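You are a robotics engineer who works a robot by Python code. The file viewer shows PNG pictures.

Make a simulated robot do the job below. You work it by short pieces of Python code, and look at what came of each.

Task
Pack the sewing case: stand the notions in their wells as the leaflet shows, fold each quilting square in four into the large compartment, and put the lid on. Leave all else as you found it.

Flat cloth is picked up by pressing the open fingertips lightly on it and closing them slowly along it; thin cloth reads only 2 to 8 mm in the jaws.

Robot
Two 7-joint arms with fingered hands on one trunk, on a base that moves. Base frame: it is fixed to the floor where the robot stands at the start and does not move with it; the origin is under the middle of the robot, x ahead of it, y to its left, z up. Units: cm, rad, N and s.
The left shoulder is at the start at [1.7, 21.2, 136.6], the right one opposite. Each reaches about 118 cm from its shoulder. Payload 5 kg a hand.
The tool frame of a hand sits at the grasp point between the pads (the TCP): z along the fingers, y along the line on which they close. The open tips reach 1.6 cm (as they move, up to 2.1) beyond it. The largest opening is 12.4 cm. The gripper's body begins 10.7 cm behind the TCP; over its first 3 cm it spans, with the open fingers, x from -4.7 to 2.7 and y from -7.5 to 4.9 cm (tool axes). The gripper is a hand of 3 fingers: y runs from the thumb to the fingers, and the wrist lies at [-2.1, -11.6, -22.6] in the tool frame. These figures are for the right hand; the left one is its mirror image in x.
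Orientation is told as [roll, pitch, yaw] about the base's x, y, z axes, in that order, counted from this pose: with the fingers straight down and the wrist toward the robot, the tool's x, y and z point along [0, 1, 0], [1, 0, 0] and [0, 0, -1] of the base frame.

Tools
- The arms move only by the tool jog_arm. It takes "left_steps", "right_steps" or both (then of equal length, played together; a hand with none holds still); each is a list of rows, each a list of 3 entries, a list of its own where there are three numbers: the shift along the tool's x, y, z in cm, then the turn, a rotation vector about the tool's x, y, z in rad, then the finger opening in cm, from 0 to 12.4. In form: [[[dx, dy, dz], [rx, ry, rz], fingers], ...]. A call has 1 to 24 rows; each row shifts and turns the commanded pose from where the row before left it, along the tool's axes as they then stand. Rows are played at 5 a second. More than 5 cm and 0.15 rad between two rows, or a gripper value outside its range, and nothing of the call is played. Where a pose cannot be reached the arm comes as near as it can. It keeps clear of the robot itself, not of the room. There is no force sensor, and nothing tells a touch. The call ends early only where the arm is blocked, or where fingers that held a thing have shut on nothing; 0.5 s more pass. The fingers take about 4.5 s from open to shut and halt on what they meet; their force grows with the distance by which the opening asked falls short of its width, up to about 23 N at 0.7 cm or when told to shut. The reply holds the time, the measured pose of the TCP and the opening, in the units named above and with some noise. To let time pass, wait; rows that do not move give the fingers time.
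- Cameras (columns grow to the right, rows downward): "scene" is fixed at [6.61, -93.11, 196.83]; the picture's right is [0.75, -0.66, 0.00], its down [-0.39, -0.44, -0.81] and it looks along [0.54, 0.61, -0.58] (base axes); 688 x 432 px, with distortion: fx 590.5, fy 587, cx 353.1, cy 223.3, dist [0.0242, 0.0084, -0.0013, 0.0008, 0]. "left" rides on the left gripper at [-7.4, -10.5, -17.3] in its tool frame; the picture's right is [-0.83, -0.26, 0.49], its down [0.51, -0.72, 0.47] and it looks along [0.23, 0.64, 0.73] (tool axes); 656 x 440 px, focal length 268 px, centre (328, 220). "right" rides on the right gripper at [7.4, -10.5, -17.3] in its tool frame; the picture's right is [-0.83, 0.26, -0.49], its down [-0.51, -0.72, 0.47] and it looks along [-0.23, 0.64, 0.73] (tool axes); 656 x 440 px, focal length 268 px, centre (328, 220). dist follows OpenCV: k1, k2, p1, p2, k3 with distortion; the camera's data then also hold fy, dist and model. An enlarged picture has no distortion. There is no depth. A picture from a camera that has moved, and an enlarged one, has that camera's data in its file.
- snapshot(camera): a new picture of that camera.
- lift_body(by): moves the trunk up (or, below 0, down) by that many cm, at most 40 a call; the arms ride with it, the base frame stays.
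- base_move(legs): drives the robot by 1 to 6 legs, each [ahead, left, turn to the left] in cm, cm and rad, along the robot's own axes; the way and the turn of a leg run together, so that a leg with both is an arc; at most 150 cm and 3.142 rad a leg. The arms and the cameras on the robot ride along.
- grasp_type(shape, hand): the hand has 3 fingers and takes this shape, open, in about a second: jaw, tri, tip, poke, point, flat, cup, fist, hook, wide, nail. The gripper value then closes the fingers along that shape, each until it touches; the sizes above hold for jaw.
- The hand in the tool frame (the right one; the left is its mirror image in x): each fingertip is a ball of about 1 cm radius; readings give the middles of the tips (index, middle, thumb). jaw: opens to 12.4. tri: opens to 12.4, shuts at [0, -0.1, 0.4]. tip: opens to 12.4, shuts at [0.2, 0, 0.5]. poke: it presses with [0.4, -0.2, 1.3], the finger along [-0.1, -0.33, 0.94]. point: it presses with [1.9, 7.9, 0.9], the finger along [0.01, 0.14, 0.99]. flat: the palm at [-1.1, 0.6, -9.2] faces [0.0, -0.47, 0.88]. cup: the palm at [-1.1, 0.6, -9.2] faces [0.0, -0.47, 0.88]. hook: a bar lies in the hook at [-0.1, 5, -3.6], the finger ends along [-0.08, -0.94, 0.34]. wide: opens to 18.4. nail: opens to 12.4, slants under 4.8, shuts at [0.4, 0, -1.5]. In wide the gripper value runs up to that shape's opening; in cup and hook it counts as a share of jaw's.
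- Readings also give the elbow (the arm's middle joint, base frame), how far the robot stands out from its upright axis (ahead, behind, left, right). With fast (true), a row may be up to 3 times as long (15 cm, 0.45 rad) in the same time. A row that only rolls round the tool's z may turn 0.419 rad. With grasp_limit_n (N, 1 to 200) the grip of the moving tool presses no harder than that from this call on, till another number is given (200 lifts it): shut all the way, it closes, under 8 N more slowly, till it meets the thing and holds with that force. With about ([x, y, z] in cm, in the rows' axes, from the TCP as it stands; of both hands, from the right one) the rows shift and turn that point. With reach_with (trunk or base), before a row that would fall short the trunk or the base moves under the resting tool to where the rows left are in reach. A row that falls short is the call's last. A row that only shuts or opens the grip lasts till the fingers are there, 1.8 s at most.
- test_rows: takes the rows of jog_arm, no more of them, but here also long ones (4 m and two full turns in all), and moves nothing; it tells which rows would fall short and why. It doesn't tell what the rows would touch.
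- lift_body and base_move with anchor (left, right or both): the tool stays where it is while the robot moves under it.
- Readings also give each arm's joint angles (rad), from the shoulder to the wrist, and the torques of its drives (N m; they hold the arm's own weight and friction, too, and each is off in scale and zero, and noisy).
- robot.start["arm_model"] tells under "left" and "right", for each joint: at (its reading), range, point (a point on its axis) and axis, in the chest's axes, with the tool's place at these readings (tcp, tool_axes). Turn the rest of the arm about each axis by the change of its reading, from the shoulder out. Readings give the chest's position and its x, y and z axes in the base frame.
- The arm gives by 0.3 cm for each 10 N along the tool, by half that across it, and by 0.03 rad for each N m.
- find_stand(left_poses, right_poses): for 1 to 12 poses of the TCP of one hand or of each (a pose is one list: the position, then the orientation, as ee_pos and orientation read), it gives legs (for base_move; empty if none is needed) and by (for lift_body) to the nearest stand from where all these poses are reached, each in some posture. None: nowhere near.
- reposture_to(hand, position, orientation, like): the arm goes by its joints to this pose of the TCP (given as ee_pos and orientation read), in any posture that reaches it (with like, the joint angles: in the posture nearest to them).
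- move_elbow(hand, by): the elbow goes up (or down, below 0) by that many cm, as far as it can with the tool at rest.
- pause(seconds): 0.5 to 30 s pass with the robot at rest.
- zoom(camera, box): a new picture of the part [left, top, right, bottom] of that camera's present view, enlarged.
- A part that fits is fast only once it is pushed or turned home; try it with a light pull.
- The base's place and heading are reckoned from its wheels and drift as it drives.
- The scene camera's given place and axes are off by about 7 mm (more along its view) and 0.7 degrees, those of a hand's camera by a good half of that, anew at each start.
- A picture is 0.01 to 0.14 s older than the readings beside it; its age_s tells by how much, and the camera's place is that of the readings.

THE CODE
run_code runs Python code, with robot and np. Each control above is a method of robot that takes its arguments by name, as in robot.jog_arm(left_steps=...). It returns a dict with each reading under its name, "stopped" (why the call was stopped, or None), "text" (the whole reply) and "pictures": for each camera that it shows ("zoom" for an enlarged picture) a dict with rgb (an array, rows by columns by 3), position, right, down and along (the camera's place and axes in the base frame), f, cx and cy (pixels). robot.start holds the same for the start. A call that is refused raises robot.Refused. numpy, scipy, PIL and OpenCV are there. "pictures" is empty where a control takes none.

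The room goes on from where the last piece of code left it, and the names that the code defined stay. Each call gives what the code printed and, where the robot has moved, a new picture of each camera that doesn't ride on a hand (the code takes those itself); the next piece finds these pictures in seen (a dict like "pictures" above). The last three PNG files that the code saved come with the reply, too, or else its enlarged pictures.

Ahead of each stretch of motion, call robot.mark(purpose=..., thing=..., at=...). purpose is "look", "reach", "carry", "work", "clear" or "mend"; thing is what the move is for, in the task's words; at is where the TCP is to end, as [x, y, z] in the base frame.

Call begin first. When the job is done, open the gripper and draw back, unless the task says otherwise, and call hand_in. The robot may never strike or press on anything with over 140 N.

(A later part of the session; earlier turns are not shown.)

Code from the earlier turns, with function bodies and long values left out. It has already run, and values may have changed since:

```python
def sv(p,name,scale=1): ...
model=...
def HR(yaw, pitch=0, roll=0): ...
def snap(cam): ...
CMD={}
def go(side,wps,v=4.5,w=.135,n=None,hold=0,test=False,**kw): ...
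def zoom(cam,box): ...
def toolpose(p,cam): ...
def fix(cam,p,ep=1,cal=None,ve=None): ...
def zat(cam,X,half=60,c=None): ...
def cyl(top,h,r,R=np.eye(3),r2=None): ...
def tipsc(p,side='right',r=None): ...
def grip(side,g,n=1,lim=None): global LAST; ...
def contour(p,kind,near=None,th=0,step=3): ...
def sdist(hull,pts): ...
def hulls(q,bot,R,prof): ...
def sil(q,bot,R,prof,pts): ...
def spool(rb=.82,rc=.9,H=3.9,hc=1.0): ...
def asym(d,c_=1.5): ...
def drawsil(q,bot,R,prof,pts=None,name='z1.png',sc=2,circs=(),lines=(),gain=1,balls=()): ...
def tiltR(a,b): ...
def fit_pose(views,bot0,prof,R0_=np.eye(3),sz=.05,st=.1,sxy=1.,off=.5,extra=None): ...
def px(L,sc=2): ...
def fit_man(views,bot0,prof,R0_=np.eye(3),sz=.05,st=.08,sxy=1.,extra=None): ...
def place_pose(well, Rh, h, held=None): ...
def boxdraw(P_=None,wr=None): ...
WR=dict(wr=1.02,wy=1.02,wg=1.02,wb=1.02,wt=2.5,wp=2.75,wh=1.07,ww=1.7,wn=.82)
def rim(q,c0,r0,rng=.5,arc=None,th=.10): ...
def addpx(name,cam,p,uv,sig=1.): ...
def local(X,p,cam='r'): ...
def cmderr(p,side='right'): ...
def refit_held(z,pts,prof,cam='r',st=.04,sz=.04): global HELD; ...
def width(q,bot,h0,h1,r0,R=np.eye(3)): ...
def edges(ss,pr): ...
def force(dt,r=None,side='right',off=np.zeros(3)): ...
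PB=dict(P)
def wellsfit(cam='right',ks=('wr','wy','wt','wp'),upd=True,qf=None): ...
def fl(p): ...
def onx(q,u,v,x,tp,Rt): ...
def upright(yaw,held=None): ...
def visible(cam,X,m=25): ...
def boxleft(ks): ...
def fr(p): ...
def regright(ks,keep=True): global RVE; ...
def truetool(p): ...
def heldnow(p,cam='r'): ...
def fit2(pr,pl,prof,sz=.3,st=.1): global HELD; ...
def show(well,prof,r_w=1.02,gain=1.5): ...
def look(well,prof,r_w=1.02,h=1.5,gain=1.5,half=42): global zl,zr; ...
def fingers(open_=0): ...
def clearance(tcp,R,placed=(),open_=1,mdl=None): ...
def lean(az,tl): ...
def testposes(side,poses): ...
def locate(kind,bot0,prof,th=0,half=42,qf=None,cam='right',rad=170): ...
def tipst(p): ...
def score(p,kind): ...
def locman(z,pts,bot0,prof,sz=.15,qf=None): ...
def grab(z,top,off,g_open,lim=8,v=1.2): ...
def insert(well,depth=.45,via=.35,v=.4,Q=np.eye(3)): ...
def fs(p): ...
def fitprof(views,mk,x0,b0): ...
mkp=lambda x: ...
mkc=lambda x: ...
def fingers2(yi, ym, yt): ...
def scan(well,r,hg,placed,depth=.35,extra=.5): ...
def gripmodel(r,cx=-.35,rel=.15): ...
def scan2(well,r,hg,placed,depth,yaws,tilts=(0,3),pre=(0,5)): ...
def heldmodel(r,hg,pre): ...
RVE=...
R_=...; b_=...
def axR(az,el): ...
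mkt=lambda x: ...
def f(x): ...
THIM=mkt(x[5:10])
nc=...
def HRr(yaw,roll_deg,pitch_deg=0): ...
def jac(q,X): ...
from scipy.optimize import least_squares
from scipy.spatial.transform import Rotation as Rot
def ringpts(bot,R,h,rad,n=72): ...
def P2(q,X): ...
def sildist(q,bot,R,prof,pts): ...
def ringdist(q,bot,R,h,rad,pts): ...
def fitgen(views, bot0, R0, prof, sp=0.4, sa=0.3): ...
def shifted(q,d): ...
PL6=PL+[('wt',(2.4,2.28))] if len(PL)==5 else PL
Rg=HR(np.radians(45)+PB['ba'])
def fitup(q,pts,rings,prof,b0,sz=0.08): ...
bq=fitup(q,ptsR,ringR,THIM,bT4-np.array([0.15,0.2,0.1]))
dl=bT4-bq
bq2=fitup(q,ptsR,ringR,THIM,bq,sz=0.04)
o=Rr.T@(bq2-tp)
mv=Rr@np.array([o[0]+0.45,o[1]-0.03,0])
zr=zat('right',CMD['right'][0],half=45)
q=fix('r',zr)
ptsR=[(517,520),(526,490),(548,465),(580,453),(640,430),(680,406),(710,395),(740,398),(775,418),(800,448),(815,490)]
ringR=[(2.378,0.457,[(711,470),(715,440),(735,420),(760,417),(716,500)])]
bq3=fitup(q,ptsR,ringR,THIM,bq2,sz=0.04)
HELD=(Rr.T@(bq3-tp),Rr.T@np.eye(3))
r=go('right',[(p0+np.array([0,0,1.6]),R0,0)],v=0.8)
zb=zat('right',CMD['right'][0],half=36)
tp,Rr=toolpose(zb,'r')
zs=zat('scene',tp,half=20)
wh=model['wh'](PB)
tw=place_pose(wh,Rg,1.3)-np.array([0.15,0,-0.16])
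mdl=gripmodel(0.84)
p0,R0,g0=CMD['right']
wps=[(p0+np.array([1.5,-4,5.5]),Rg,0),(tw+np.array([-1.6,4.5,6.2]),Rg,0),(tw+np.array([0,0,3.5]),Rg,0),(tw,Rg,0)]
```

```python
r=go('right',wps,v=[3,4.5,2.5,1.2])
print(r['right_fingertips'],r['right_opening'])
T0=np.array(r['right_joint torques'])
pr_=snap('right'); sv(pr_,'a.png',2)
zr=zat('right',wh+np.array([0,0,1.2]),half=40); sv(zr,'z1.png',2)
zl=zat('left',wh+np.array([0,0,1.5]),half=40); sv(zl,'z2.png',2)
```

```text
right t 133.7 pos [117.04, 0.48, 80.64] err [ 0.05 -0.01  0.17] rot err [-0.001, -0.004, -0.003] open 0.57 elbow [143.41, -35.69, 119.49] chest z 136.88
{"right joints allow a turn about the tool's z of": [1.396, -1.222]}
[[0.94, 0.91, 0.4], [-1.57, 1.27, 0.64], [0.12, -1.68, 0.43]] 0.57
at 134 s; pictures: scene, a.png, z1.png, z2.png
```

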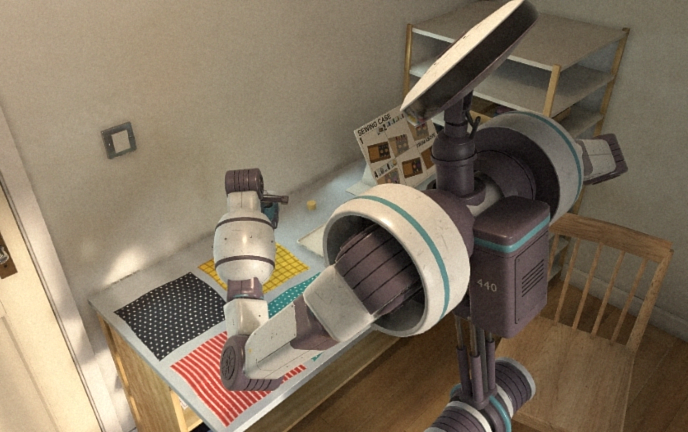

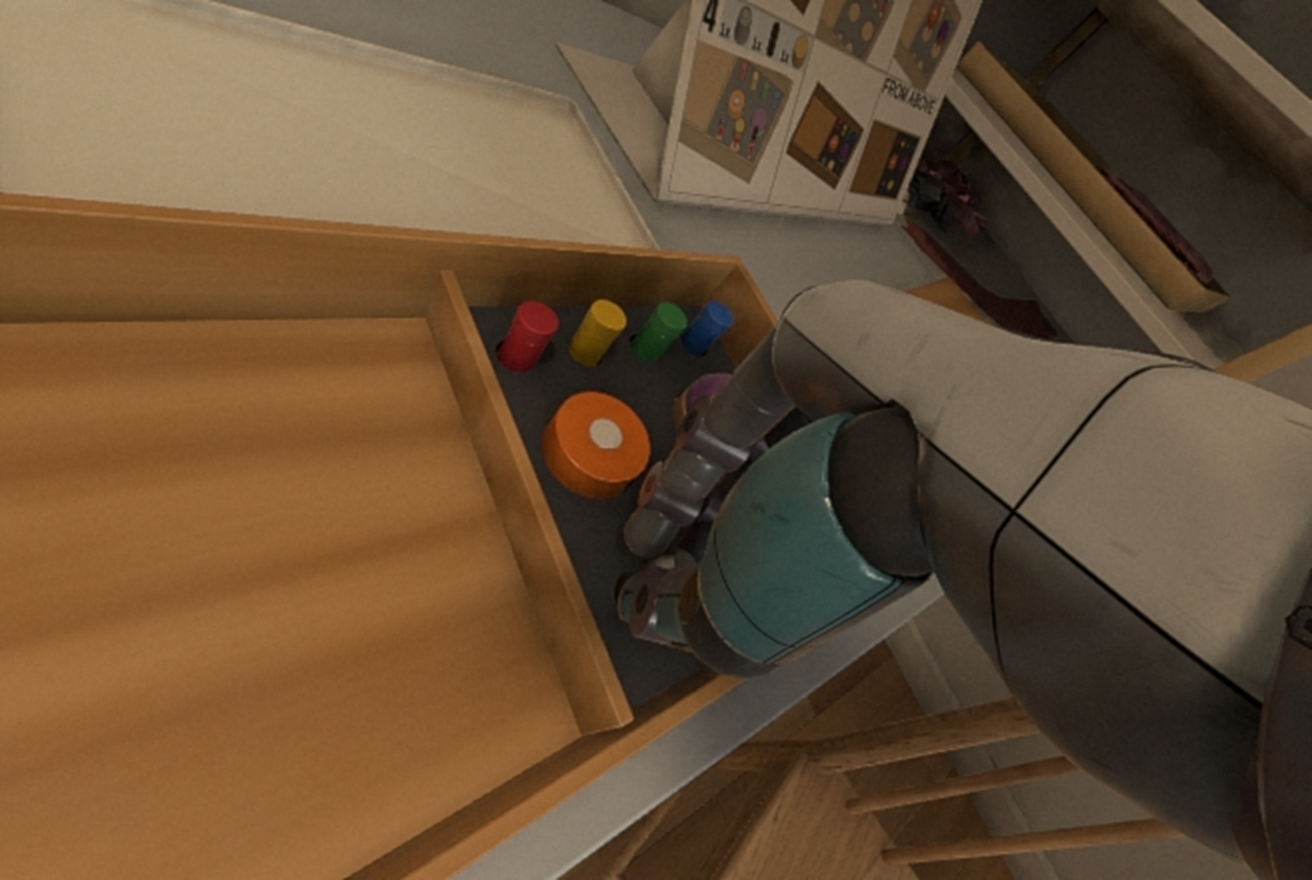

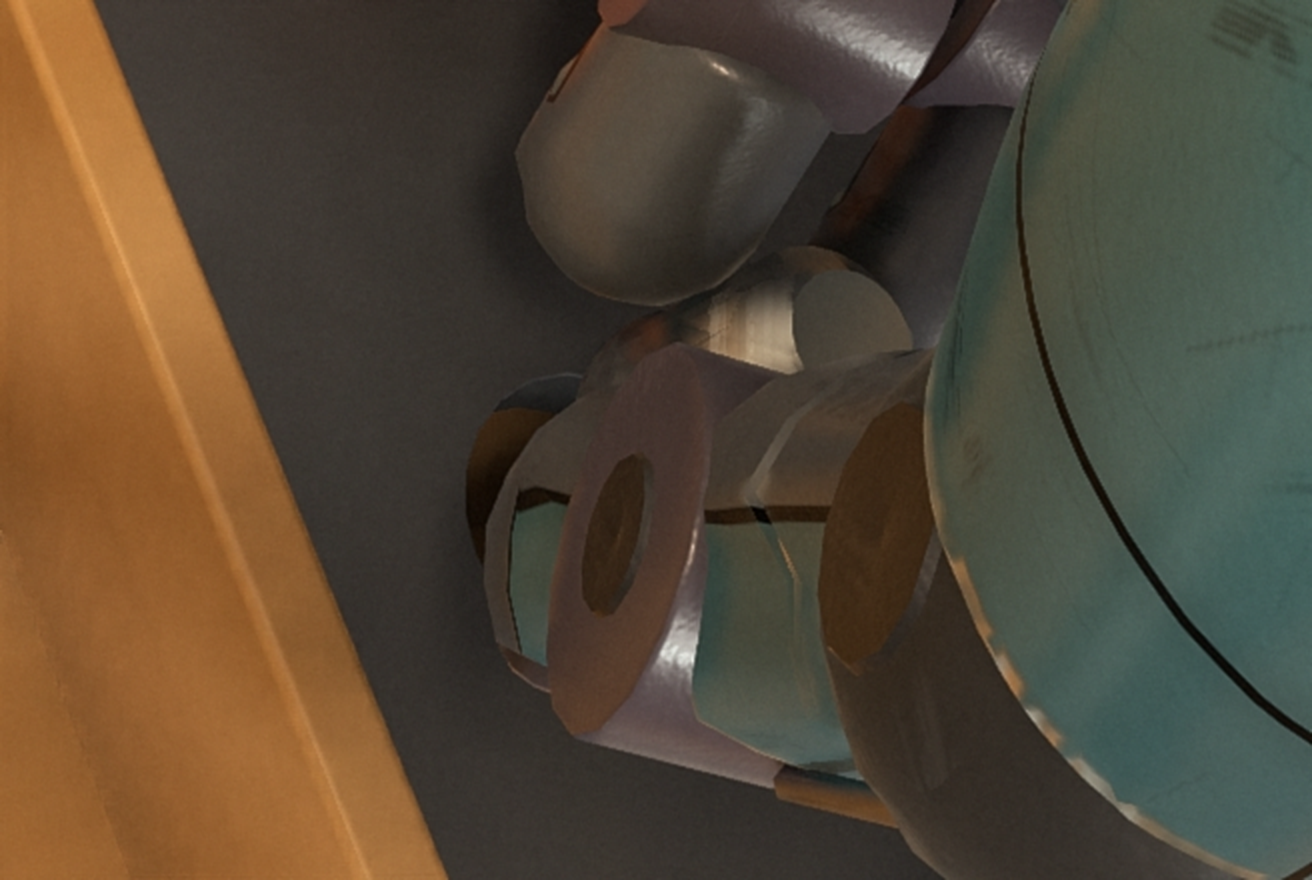

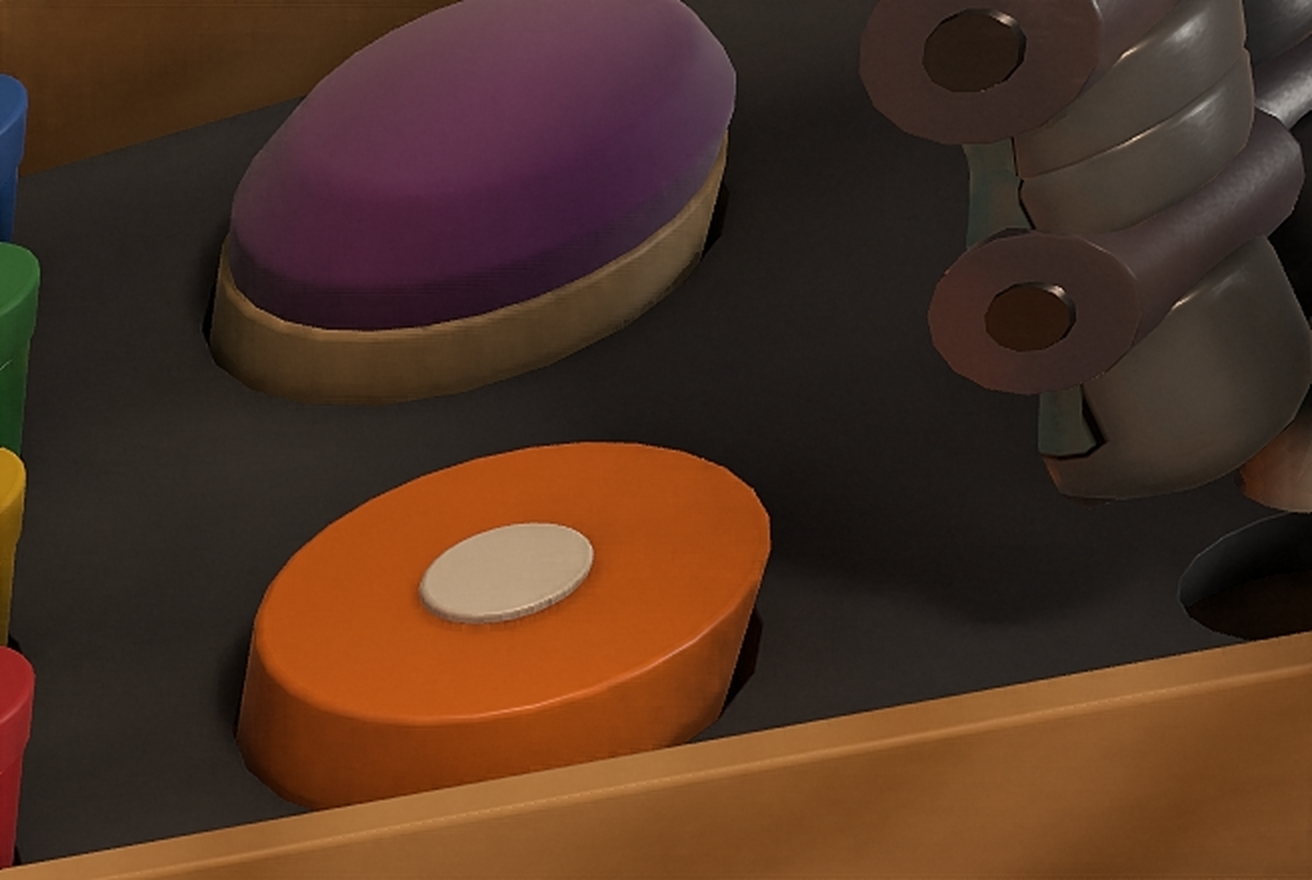

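```python
regright([])
print(RVE)
tp,Rr=truetool(zr); print(tp,tp-toolpose(zr,'r')[0])
b_,R_=tp+Rr@HELD[0],Rr@HELD[1]; print('foot-well',b_-wh)
drawsil(fr(zr),b_,R_,THIM,name='z1.png',gain=1.8,circs=[(wh,1.065),(wh-np.array([0,0,0.77]),1.065)])
drawsil(fl(zl),b_,R_,THIM,name='z2.png',gain=1.8,circs=[(wh,1.065),(model['wt'](PB),2.52),(model['wp'](PB),2.715)])
```

```text
Traceback (most recent call last):
  File "code101", line 1, in <module>
    regright([])
    ~~~~~~~~^^^^
  File "code47", line 31, in regright
    tp,_=toolpose(zz,'r'); print('RVE',RVE[:3],np.degrees(RVE[3:]),'tcp offset',truetool(zz)[0]-tp)
                  ^^
UnboundLocalError: cannot access local variable 'zz' where it is not associated with a value
at 134 s; pictures: none, as the robot has not moved
```

```python
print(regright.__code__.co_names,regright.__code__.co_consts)
regright(['wh'])
print(RVE)
tp,Rr=truetool(zr); print(tp,tp-toolpose(zr,'r')[0])
b_,R_=tp+Rr@HELD[0],Rr@HELD[1]; print('foot-well',b_-wh)
drawsil(fr(zr),b_,R_,THIM,name='z1.png',gain=1.8,circs=[(wh,1.065),(wh-np.array([0,0,0.77]),1.065)])
drawsil(fl(zl),b_,R_,THIM,name='z2.png',gain=1.8,circs=[(wh,1.065),(model['wt'](PB),2.52),(model['wp'](PB),2.715)])
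```

```text
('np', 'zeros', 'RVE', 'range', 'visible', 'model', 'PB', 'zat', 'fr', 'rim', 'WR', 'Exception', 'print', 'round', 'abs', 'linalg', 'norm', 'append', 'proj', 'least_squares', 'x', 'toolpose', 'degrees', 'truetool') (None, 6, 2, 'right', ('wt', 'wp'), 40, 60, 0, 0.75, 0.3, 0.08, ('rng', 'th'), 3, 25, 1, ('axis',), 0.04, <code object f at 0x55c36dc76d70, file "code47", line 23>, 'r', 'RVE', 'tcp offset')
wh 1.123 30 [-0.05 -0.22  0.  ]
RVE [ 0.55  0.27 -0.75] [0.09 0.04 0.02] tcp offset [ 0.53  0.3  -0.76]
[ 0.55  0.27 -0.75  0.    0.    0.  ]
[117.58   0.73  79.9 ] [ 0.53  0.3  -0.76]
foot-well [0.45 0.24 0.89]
at 134 s; pictures: z1.png, z2.png
```

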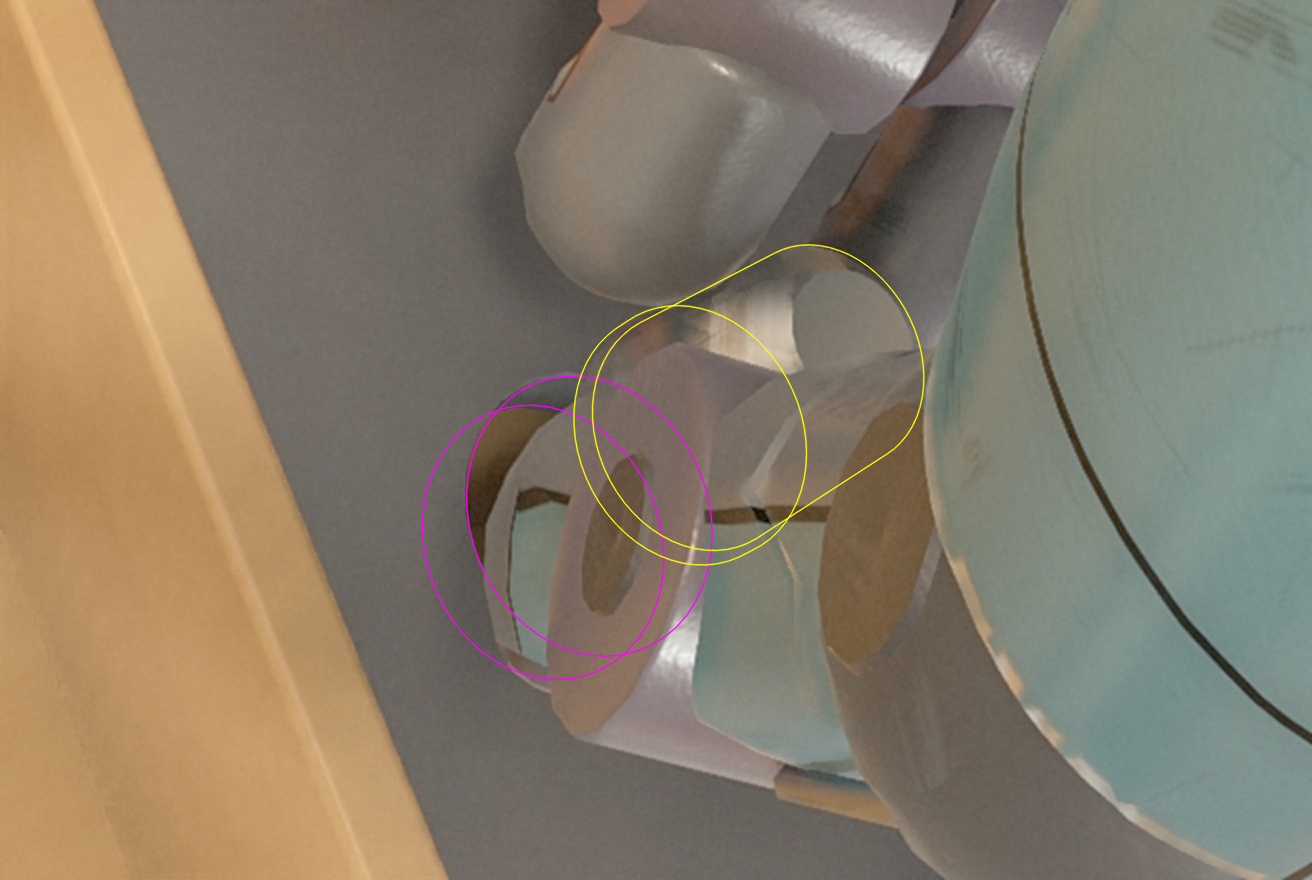

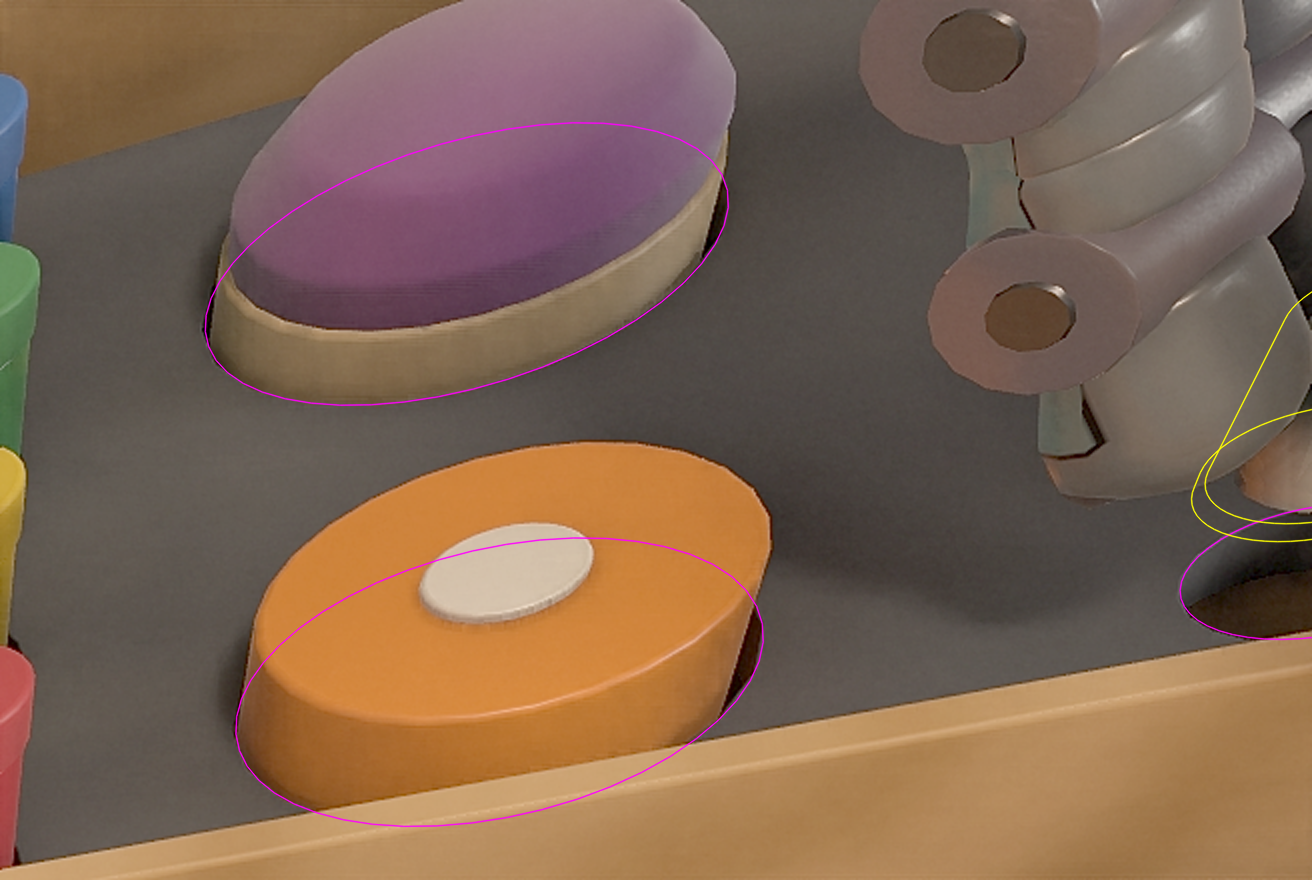

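```python
def jointfit(zr,zl,well,rw,wellptsR,silR,ringsR,silL,ringsL,prof,d0=np.array([0.15,0,-0.16]),sd=0.2,sp=0.1,sa=0.06):
    q0=fix('r',zr); tp0,R0=toolpose(zr,'r'); ql=fl(zl) if zl is not None else None
    def un(x):
        d=d0+x[:3]; b=tp0+d+R0@(HELD[0]+x[3:6]); Ra=R0@HELD[1]
        return d,b,Rot.from_rotvec([x[6],x[7],0]).as_matrix()@Ra
    def f(x):
        d,b,R=un(x); q=shifted(q0,d); o=[x[:3]/sd,x[3:6]/sp,x[6:]/sa]
        for w_,r_,pp in wellptsR: o.append(ringdist(q,w_,np.eye(3),0,r_,pp)/2.5)
        if len(silR): o.append(sildist(q,b,R,prof,silR)/3)
        for h,rad,pp in ringsR: o.append(ringdist(q,b,R,h,rad,pp)/3)
        if len(silL): o.append(sildist(ql,b,R,prof,silL)/2.5)
        for h,rad,pp in ringsL: o.append(ringdist(ql,b,R,h,rad,pp)/2.5)
        return np.concatenate(o)
    s=least_squares(f,np.zeros(8),jac=lambda x:np.array([(f(x+e)-f(x-e))/0.02 for e in np.eye(8)*0.01]).T)
    d,b,R=un(s.x); print('res',np.round(s.fun,1)); print('d',d,'foot-well',b-well,'axis',R[:,2],'sd',np.sqrt(np.diag(np.linalg.inv(s.jac.T@s.jac))).round(2))
    return d,b,R
wp_=[(580,374),(555,374),(525,385),(497,408),(476,440),(467,480),(469,520),(480,560)]
silR=[(578,395),(590,360),(615,332),(650,315),(720,283),(765,255),(800,246),(835,252),(870,275),(900,310),(912,345)]
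ringsR=[(2.378,0.457,[(792,320),(798,292),(820,274),(848,270),(797,358)])]
silL=[(1240,470),(1243,490),(1260,503),(1285,510),(1308,512)]
dj,bj,Rj=jointfit(zr,zl,wh,1.065,[(wh,1.065,wp_)],silR,ringsR,silL,[],THIM)
drawsil(shifted(fix('r',zr),dj),bj,Rj,THIM,name='z1.png',gain=1.8,circs=[(wh,1.065),(wh-np.array([0,0,0.77]),1.065)])
drawsil(fl(zl),bj,Rj,THIM,name='z2.png',gain=1.8,circs=[(wh,1.065)])
drawsil(shifted(fix('r',pr_),dj),bj,Rj,THIM,name='z3.png',gain=1.4,circs=[(model[k](PB),WR[k]) for k in WR],lines=boxdraw(PB))
```

```text
res [-0.1  0.8  0.4 -0.2 -0.6  0.1 -0.6 -0.1  0.1  0.2 -0.3 -0.6 -0.  -0.1  0.1  0.8 -1.1  0.   0.9  0.6 -0.8 -0.4 -0.4 -0.1 -0.4  0.1 -0.7 -0.6  0.1
  0.3  1.6  0.7 -1.1  0.3  0.5  0.1 -0.3]
d [ 0.12  0.17 -0.08] foot-well [0.02 0.04 1.56] axis [-0.01  0.04  1.  ] sd [0.04 0.01 0.07 0.03 0.04 0.07 0.01 0.01]
Traceback (most recent call last):
  File "code103", line 24, in <module>
    drawsil(shifted(fix('r',pr_),dj),bj,Rj,THIM,name='z3.png',gain=1.4,circs=[(model[k](PB),WR[k]) for k in WR],lines=boxdraw(PB))
    ~~~~~~~^^^^^^^^^^^^^^^^^^^^^^^^^^^^^^^^^^^^^^^^^^^^^^^^^^^^^^^^^^^^^^^^^^^^^^^^^^^^^^^^^^^^^^^^^^^^^^^^^^^^^^^^^^^^^^^^^^^^^^^
  File "code23", line 32, in drawsil
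    draw(q2,circs=circs,lines=lines,balls=balls,name=name,sc=sc); im=np.array(Image.open(name))
    ~~~~^^^^^^^^^^^^^^^^^^^^^^^^^^^^^^^^^^^^^^^^^^^^^^^^^^^^^^^^
  File "code17", line 18, in draw
    for X in lines: poly(np.array(X),False)
                         ~~~~~~~~^^^
ValueError: setting an array element with a sequence. The requested array has an inhomogeneous shape after 1 dimensions. The detected shape was (3,) + inhomogeneous part.
at 134 s; pictures: z1.png, z2.png
```

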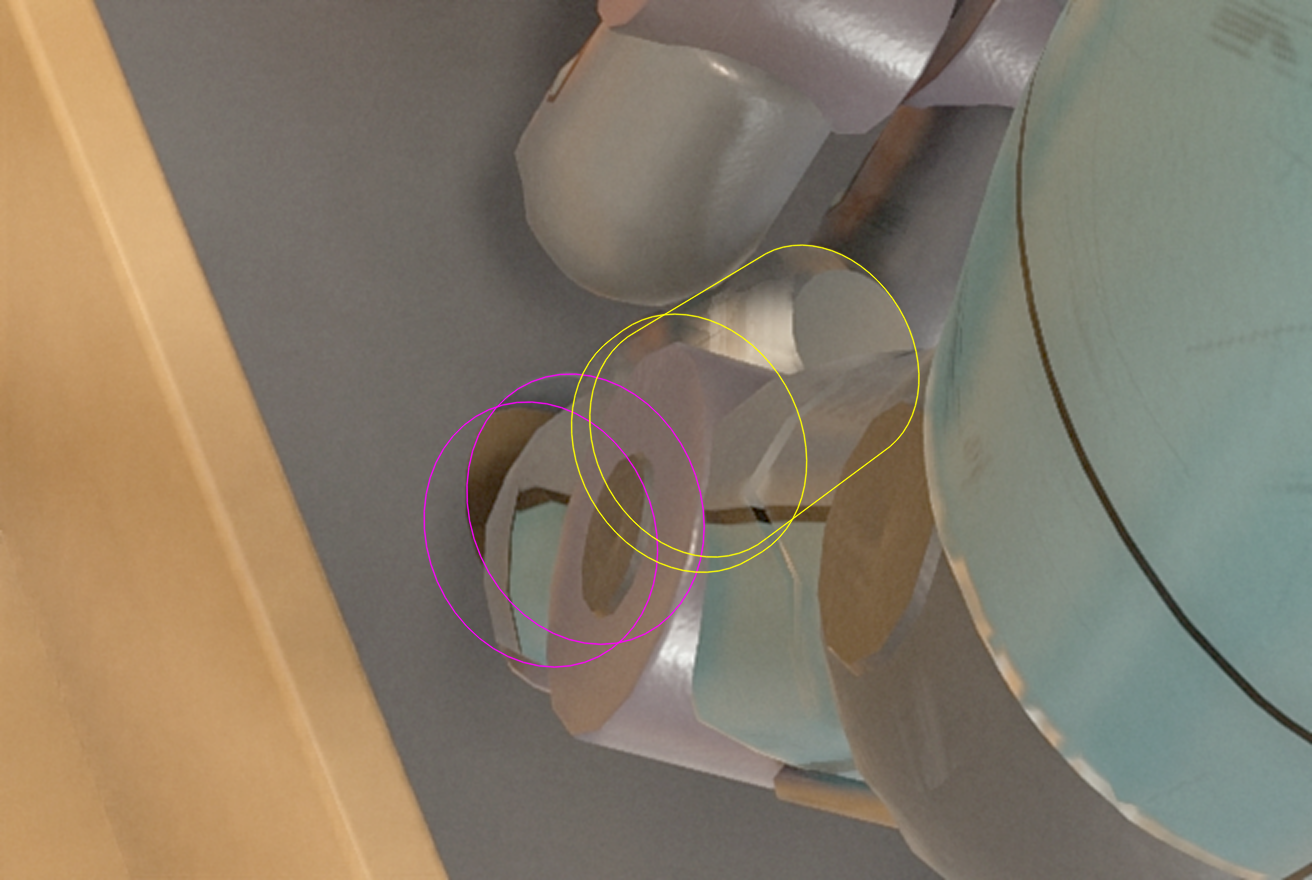

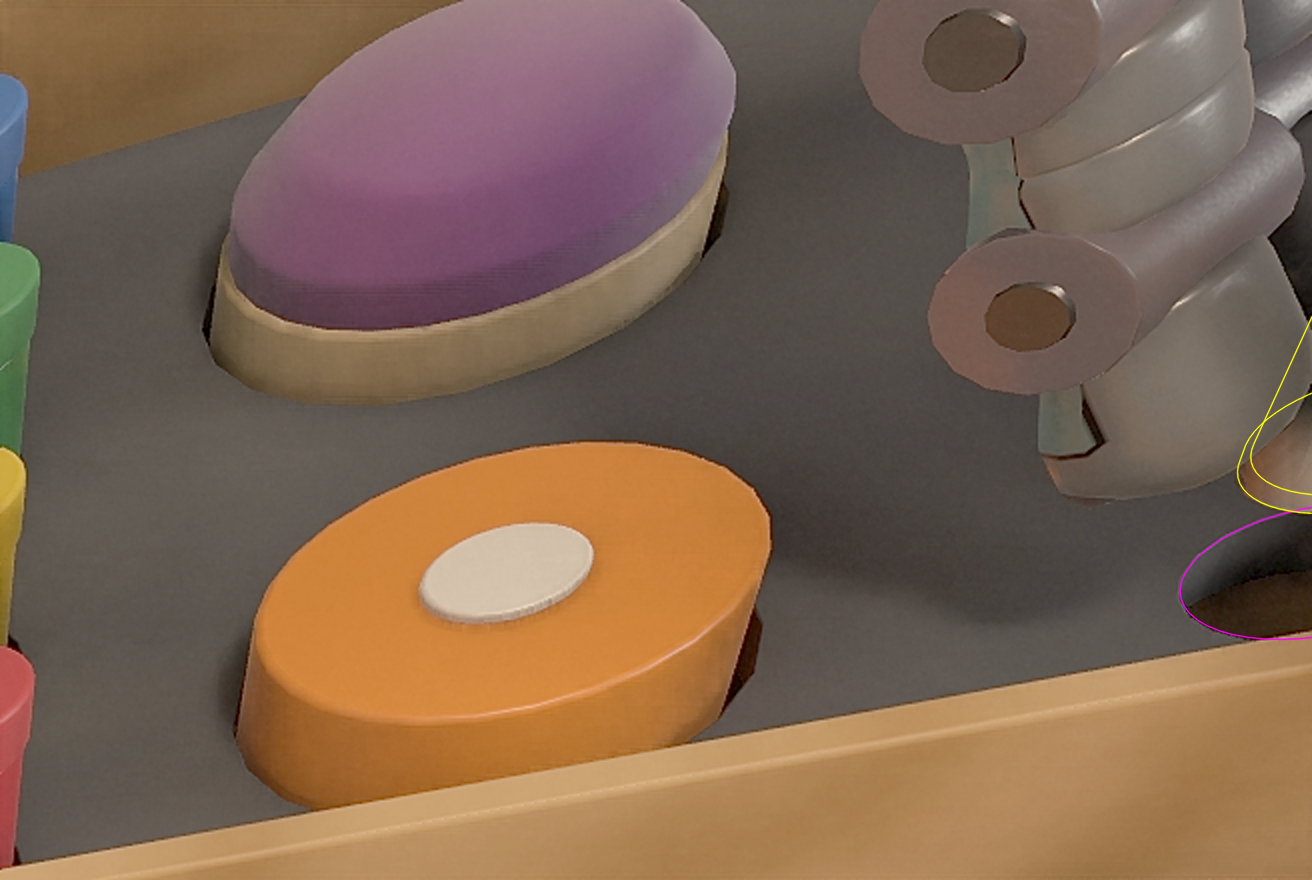

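```python
tp0,R0m=toolpose(zr,'r'); HELD=(R0m.T@(bj-tp0-dj),R0m.T@Rj); print(HELD[0])
p0,R0,g0=CMD['right']
r=go('right',[(p0+np.array([-0.02,-0.04,-1.3]),R0,0)],v=0.65)
print('force',force(np.array(r['right_joint torques'])-T0,r))
zr=zat('right',wh+np.array([0,0,0.8]),half=36); zl=zoom('left',[584,62,656,110])
tp0,R0m=toolpose(zr,'r'); b_=tp0+dj+R0m@HELD[0]; print(b_-wh)
drawsil(shifted(fix('r',zr),dj),b_,R0m@HELD[1],THIM,name='z1.png',gain=1.8,circs=[(wh,1.065)])
drawsil(fl(zl),b_,R0m@HELD[1],THIM,name='z2.png',gain=1.8,circs=[(wh,1.065)])
```

```text
[-0.69 -0.15  1.9 ]
right t 134.8 pos [117.04, 0.43, 79.28] err [ 0.07 -0.02  0.11] rot err [-0.001, -0.004, -0.003] open 0.57 elbow [143.11, -35.89, 118.51] chest z 136.88
{"right joints allow a turn about the tool's z of": [1.396, -1.222]}
force (array([ 0.98,  0.9 , -1.33]), array([4.76]))
[0.01 0.02 0.22]
at 135 s; pictures: scene, z1.png, z2.png
```

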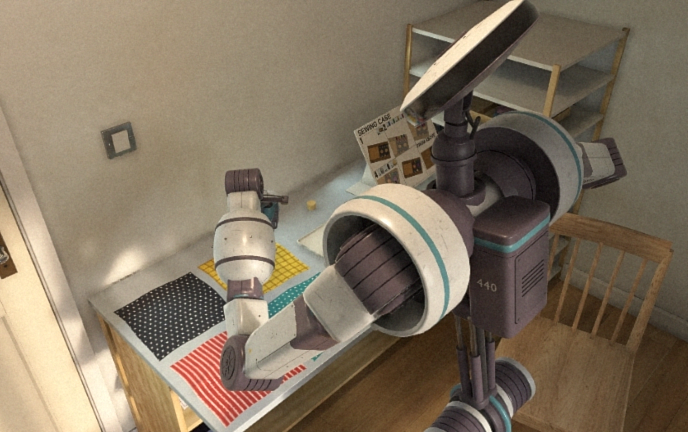

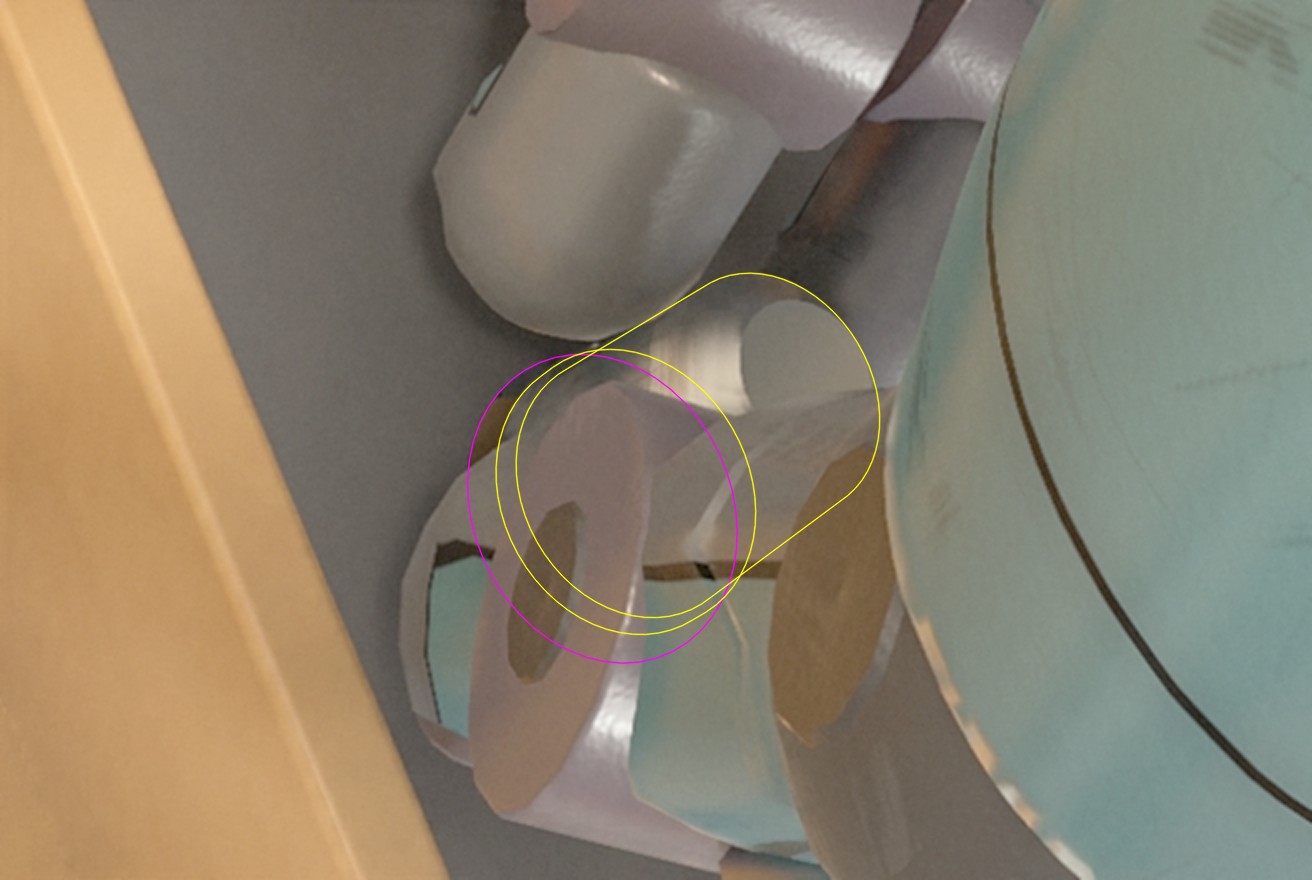

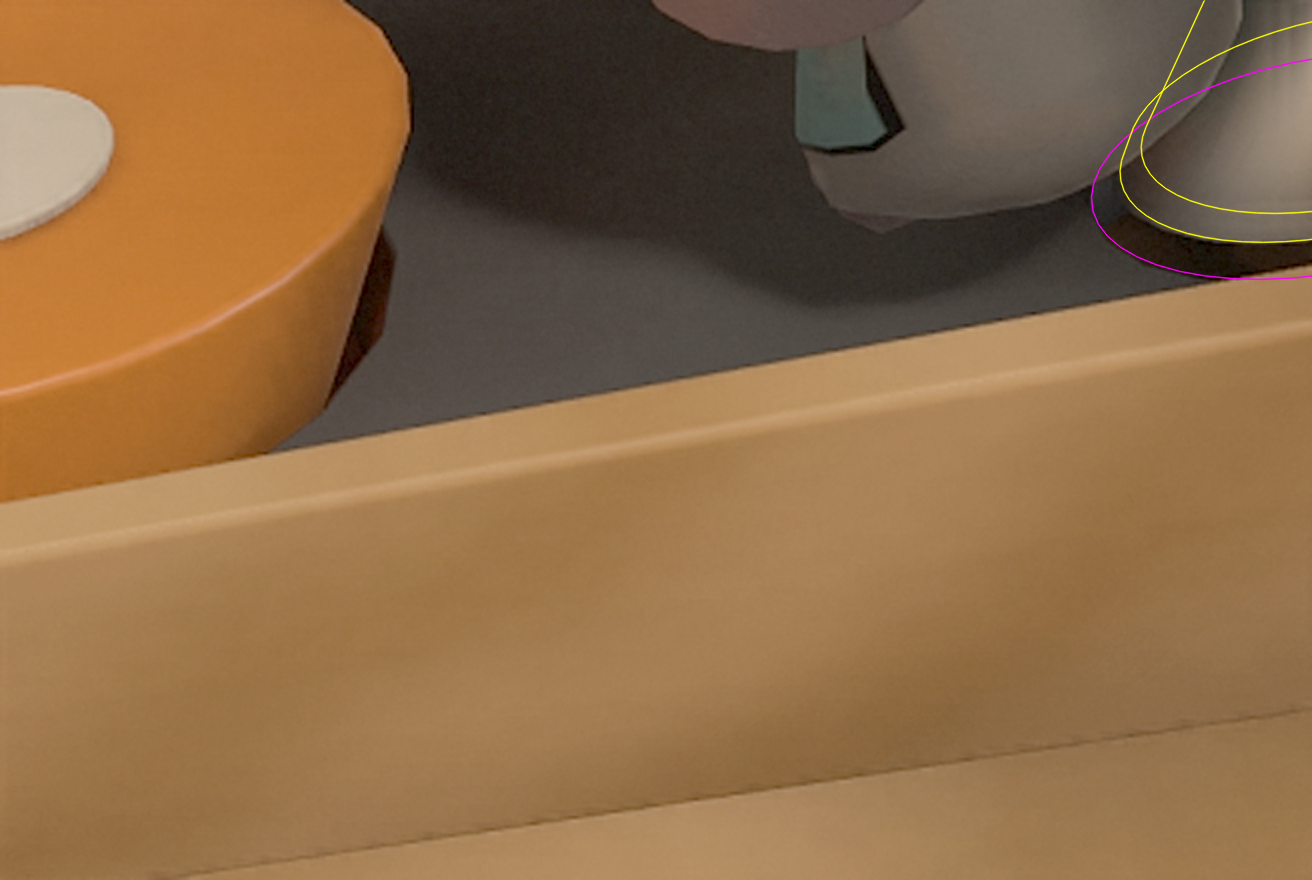

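```python
p0,R0,g0=CMD['right']
r=go('right',[(p0+np.array([-0.01,-0.02,-0.5]),R0,0)],v=0.25)
print('force',force(np.array(r['right_joint torques'])-T0,r))
robot.mark(purpose='clear',thing='thimble',at=(CMD['right'][0]+np.array([0,0,6])).round(1).tolist())
r=grip('right',1.5,n=2)
zr=zat('right',wh+np.array([0,0,0.8]),half=36); zl=zoom('left',[584,62,656,110])
drawsil(shifted(fix('r',zr),dj),wh-np.array([0,0,0.77]),np.eye(3),THIM,name='z1.png',gain=1.8,circs=[(wh,1.065)])
drawsil(fl(zl),wh-np.array([0,0,0.77]),np.eye(3),THIM,name='z2.png',gain=1.8,circs=[(wh,1.065)])
```

```text
right t 135.5 pos [117.03, 0.48, 78.9] err [0.07 0.05 0.23] rot err [-0.001, -0.004, -0.003] open 0.57 elbow [142.92, -36.02, 118.21] chest z 136.89
{"right joints allow a turn about the tool's z of": [1.396, -1.222]}
force (array([0.51, 0.11, 3.87]), array([3.35]))
right t 136.9 open 1.65 [[0.93, 1.31, 0.36], [-1.56, 1.81, 0.49], [0.09, -2.19, 0.4]] [117.05, 0.48, 78.88] None
at 137 s; pictures: scene, z1.png, z2.png
```

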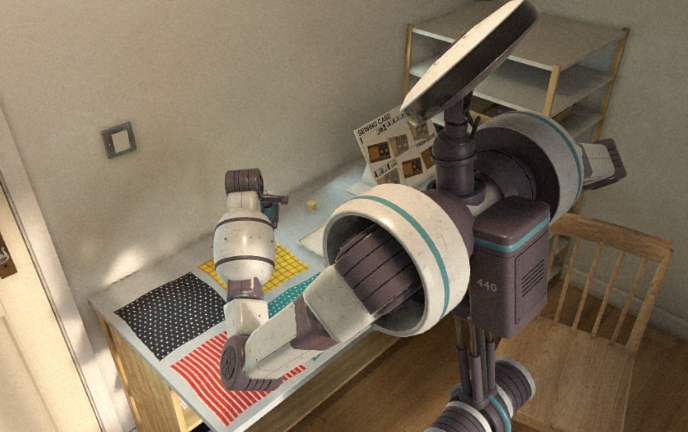

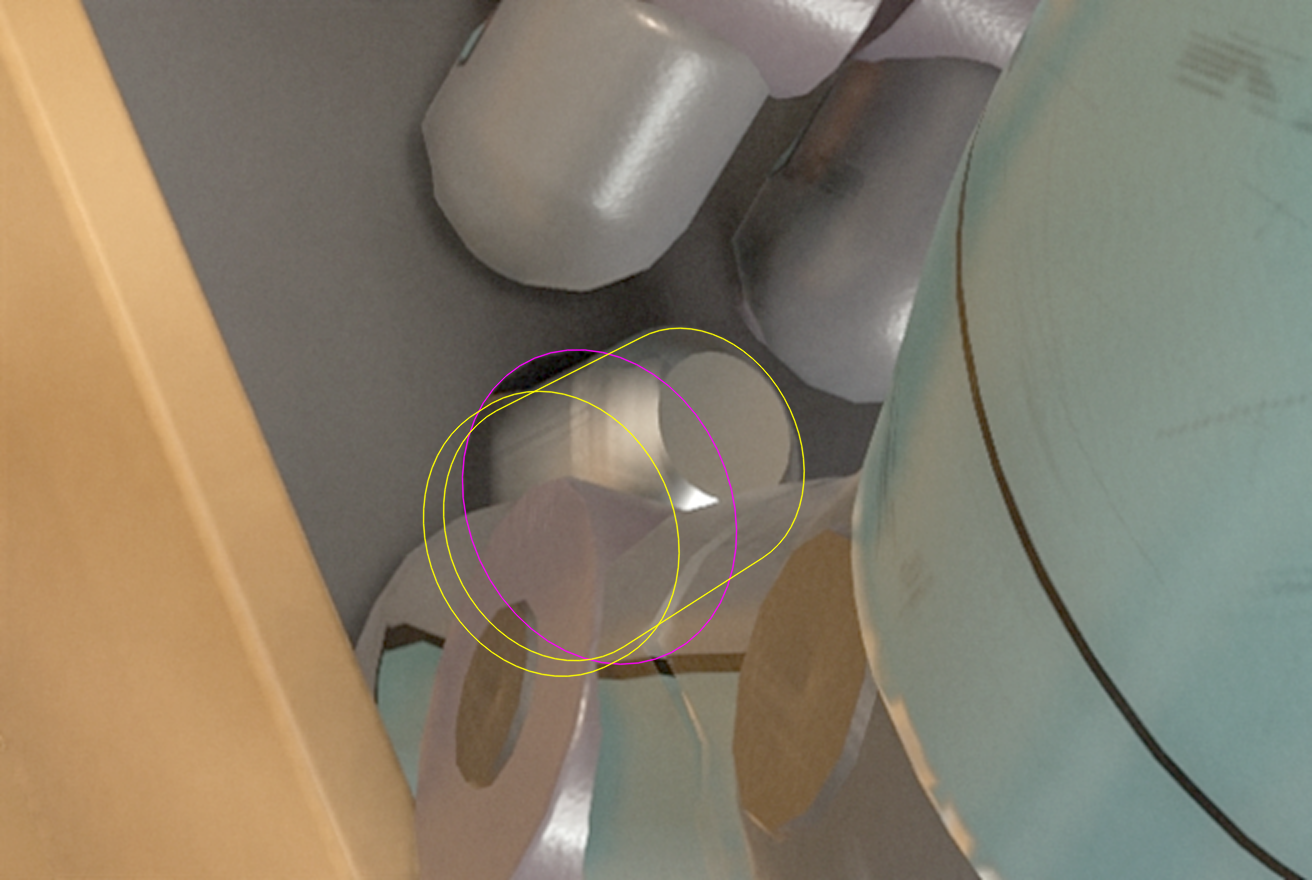

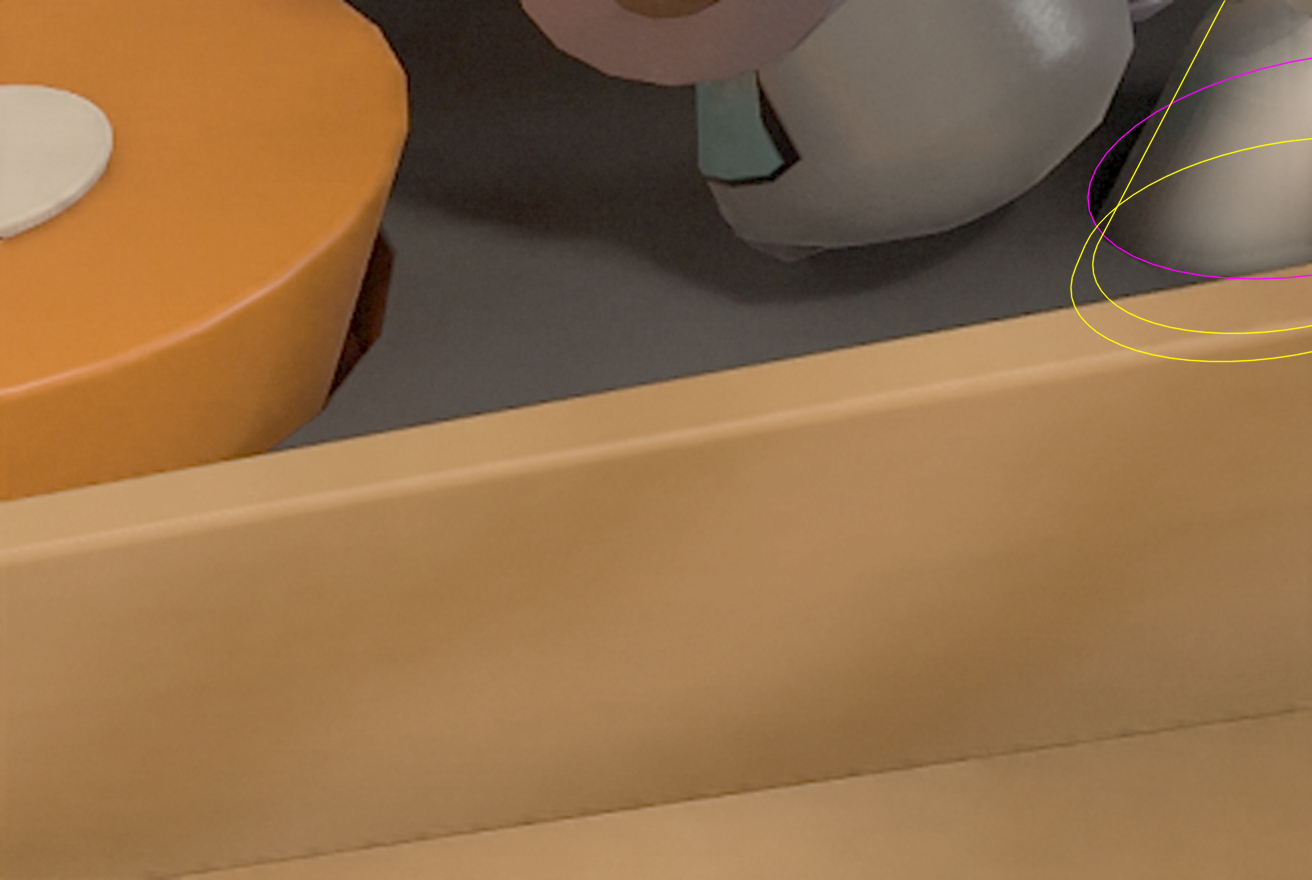

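```python
PL7=PL6+[('wh',(0.9,2.38))]
for hg in (2.9,3.2):
    print('hg',hg); scan2('wn',0.69,hg,PL7,0.4,list(range(0,181,10)),tilts=(0,),pre=(0,))
scan2('wn',0.69,3.1,PL7,0.4,list(range(60,141,10)),tilts=(0,3),pre=(0,))
PL8=PL7+[('wn',(0.7,3.73))]
for hg in (1.6,1.8):
    print('wax hg',hg); scan2('ww',1.6,hg,PL8,0.4,list(range(0,181,10)),tilts=(0,),pre=(0,))
z=zat('scene',nc+np.array([0,0,2]),half=18); sv(z,'a.png',1)
z=zoom('right',[340,0,440,95]); sv(z,'b.png',2)
```

```text
hg 2.9
wn g 1.08
   [(0.29, 130, 0, 0, 0, 'right', 1.47), (0.1, 120, 0, 0, 0, 'front', 1.47), (-0.0, 80, 0, 0, 0, 'right', 1.47)]
hg 3.2
wn g 1.08
   [(0.41, 130, 0, 0, 0, 'right', 1.77), (0.26, 120, 0, 0, 0, 'front', 1.77), (0.13, 110, 0, 0, 0, 'front', 1.77)]
wn g 1.08
   [(0.38, 130, 0, 0, 0, 'right', 1.67), (0.2, 120, 0, 0, 0, 'front', 1.67), (0.07, 110, 0, 0, 0, 'front', 1.67)]
   [(0.45, 130, 0, 3, 180, 'front', 1.58), (0.45, 130, 0, 3, 150, 'wp', 1.58), (0.44, 120, 0, 3, 60, 'front', 1.6)]
wax hg 1.6
ww g 3.15
   [(0.37, 40, 0, 0, 0, 'front', 0.17), (0.35, 150, 0, 0, 0, 'front', 0.17), (0.34, 170, 0, 0, 0, 'wn', 0.17)]
wax hg 1.8
ww g 3.15
   [(0.43, 160, 0, 0, 0, 'wh', 0.37), (0.43, 40, 0, 0, 0, 'front', 0.37), (0.42, 170, 0, 0, 0, 'wn', 0.37)]
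at 137 s; pictures: a.png, b.png
```

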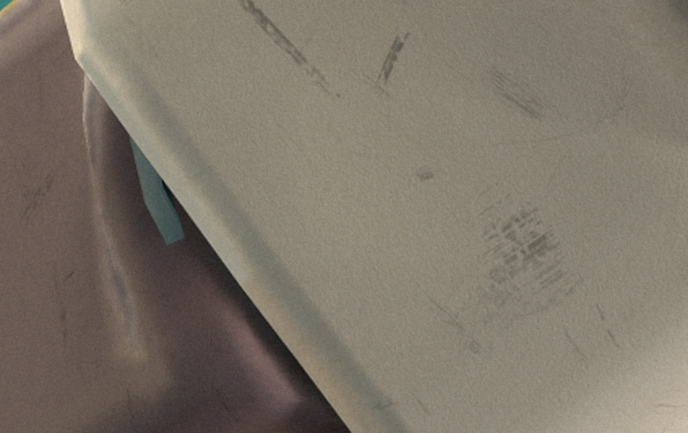

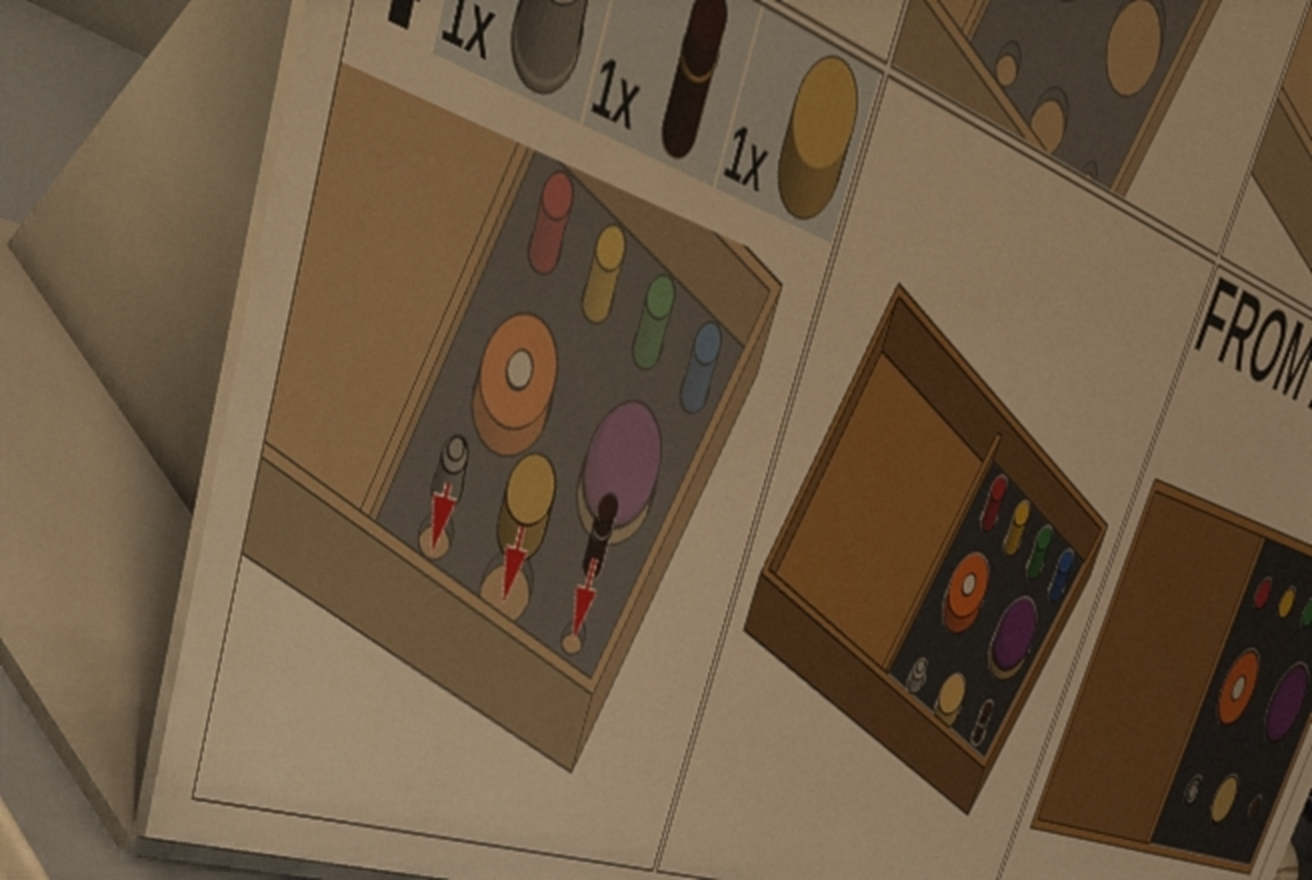

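```python
p0,R0,g0=CMD['right']
Rn=HR(np.radians(110)); Rn2=HR(np.radians(130)+PB['ba'])
OFFN=np.array([-0.5,0.1,0.45])
tcp=nc+np.array([0,0,3.05])-Rn@OFFN
wps=[(p0+np.array([0,0,3.2]),R0,1.5),(p0+np.array([-3,0,6.3]),HR(np.radians(57)),2.0),(tcp+np.array([6,0,6.0]),HR(np.radians(103)),3.0),(tcp+np.array([0,0,3.0]),Rn,3.0)]
go('right',wps,v=[1.6,3,4.5,2.5],test=True)
wn=model['wn'](PB)
testposes('right',[(w[0],w[1]) for w in wps]+[(tcp+np.array([0,0,7]),Rn),(wn+np.array([0,0,10]),Rn2),(wn+np.array([0,0,3]),Rn2)])
```

```text
every row is in reach
right fingertips at the last pose, as now bent (base frame): [[78.7, 0.4, 81.9], [80.9, 1.8, 81.8], [80.6, -2.6, 81.9]]
every row is in reach
right fingertips at the last pose, as now bent (base frame): [[126.9, 1.4, 79.9], [128.3, 3.5, 79.8], [130.0, -0.5, 79.9]]
at 137 s; pictures: scene
```

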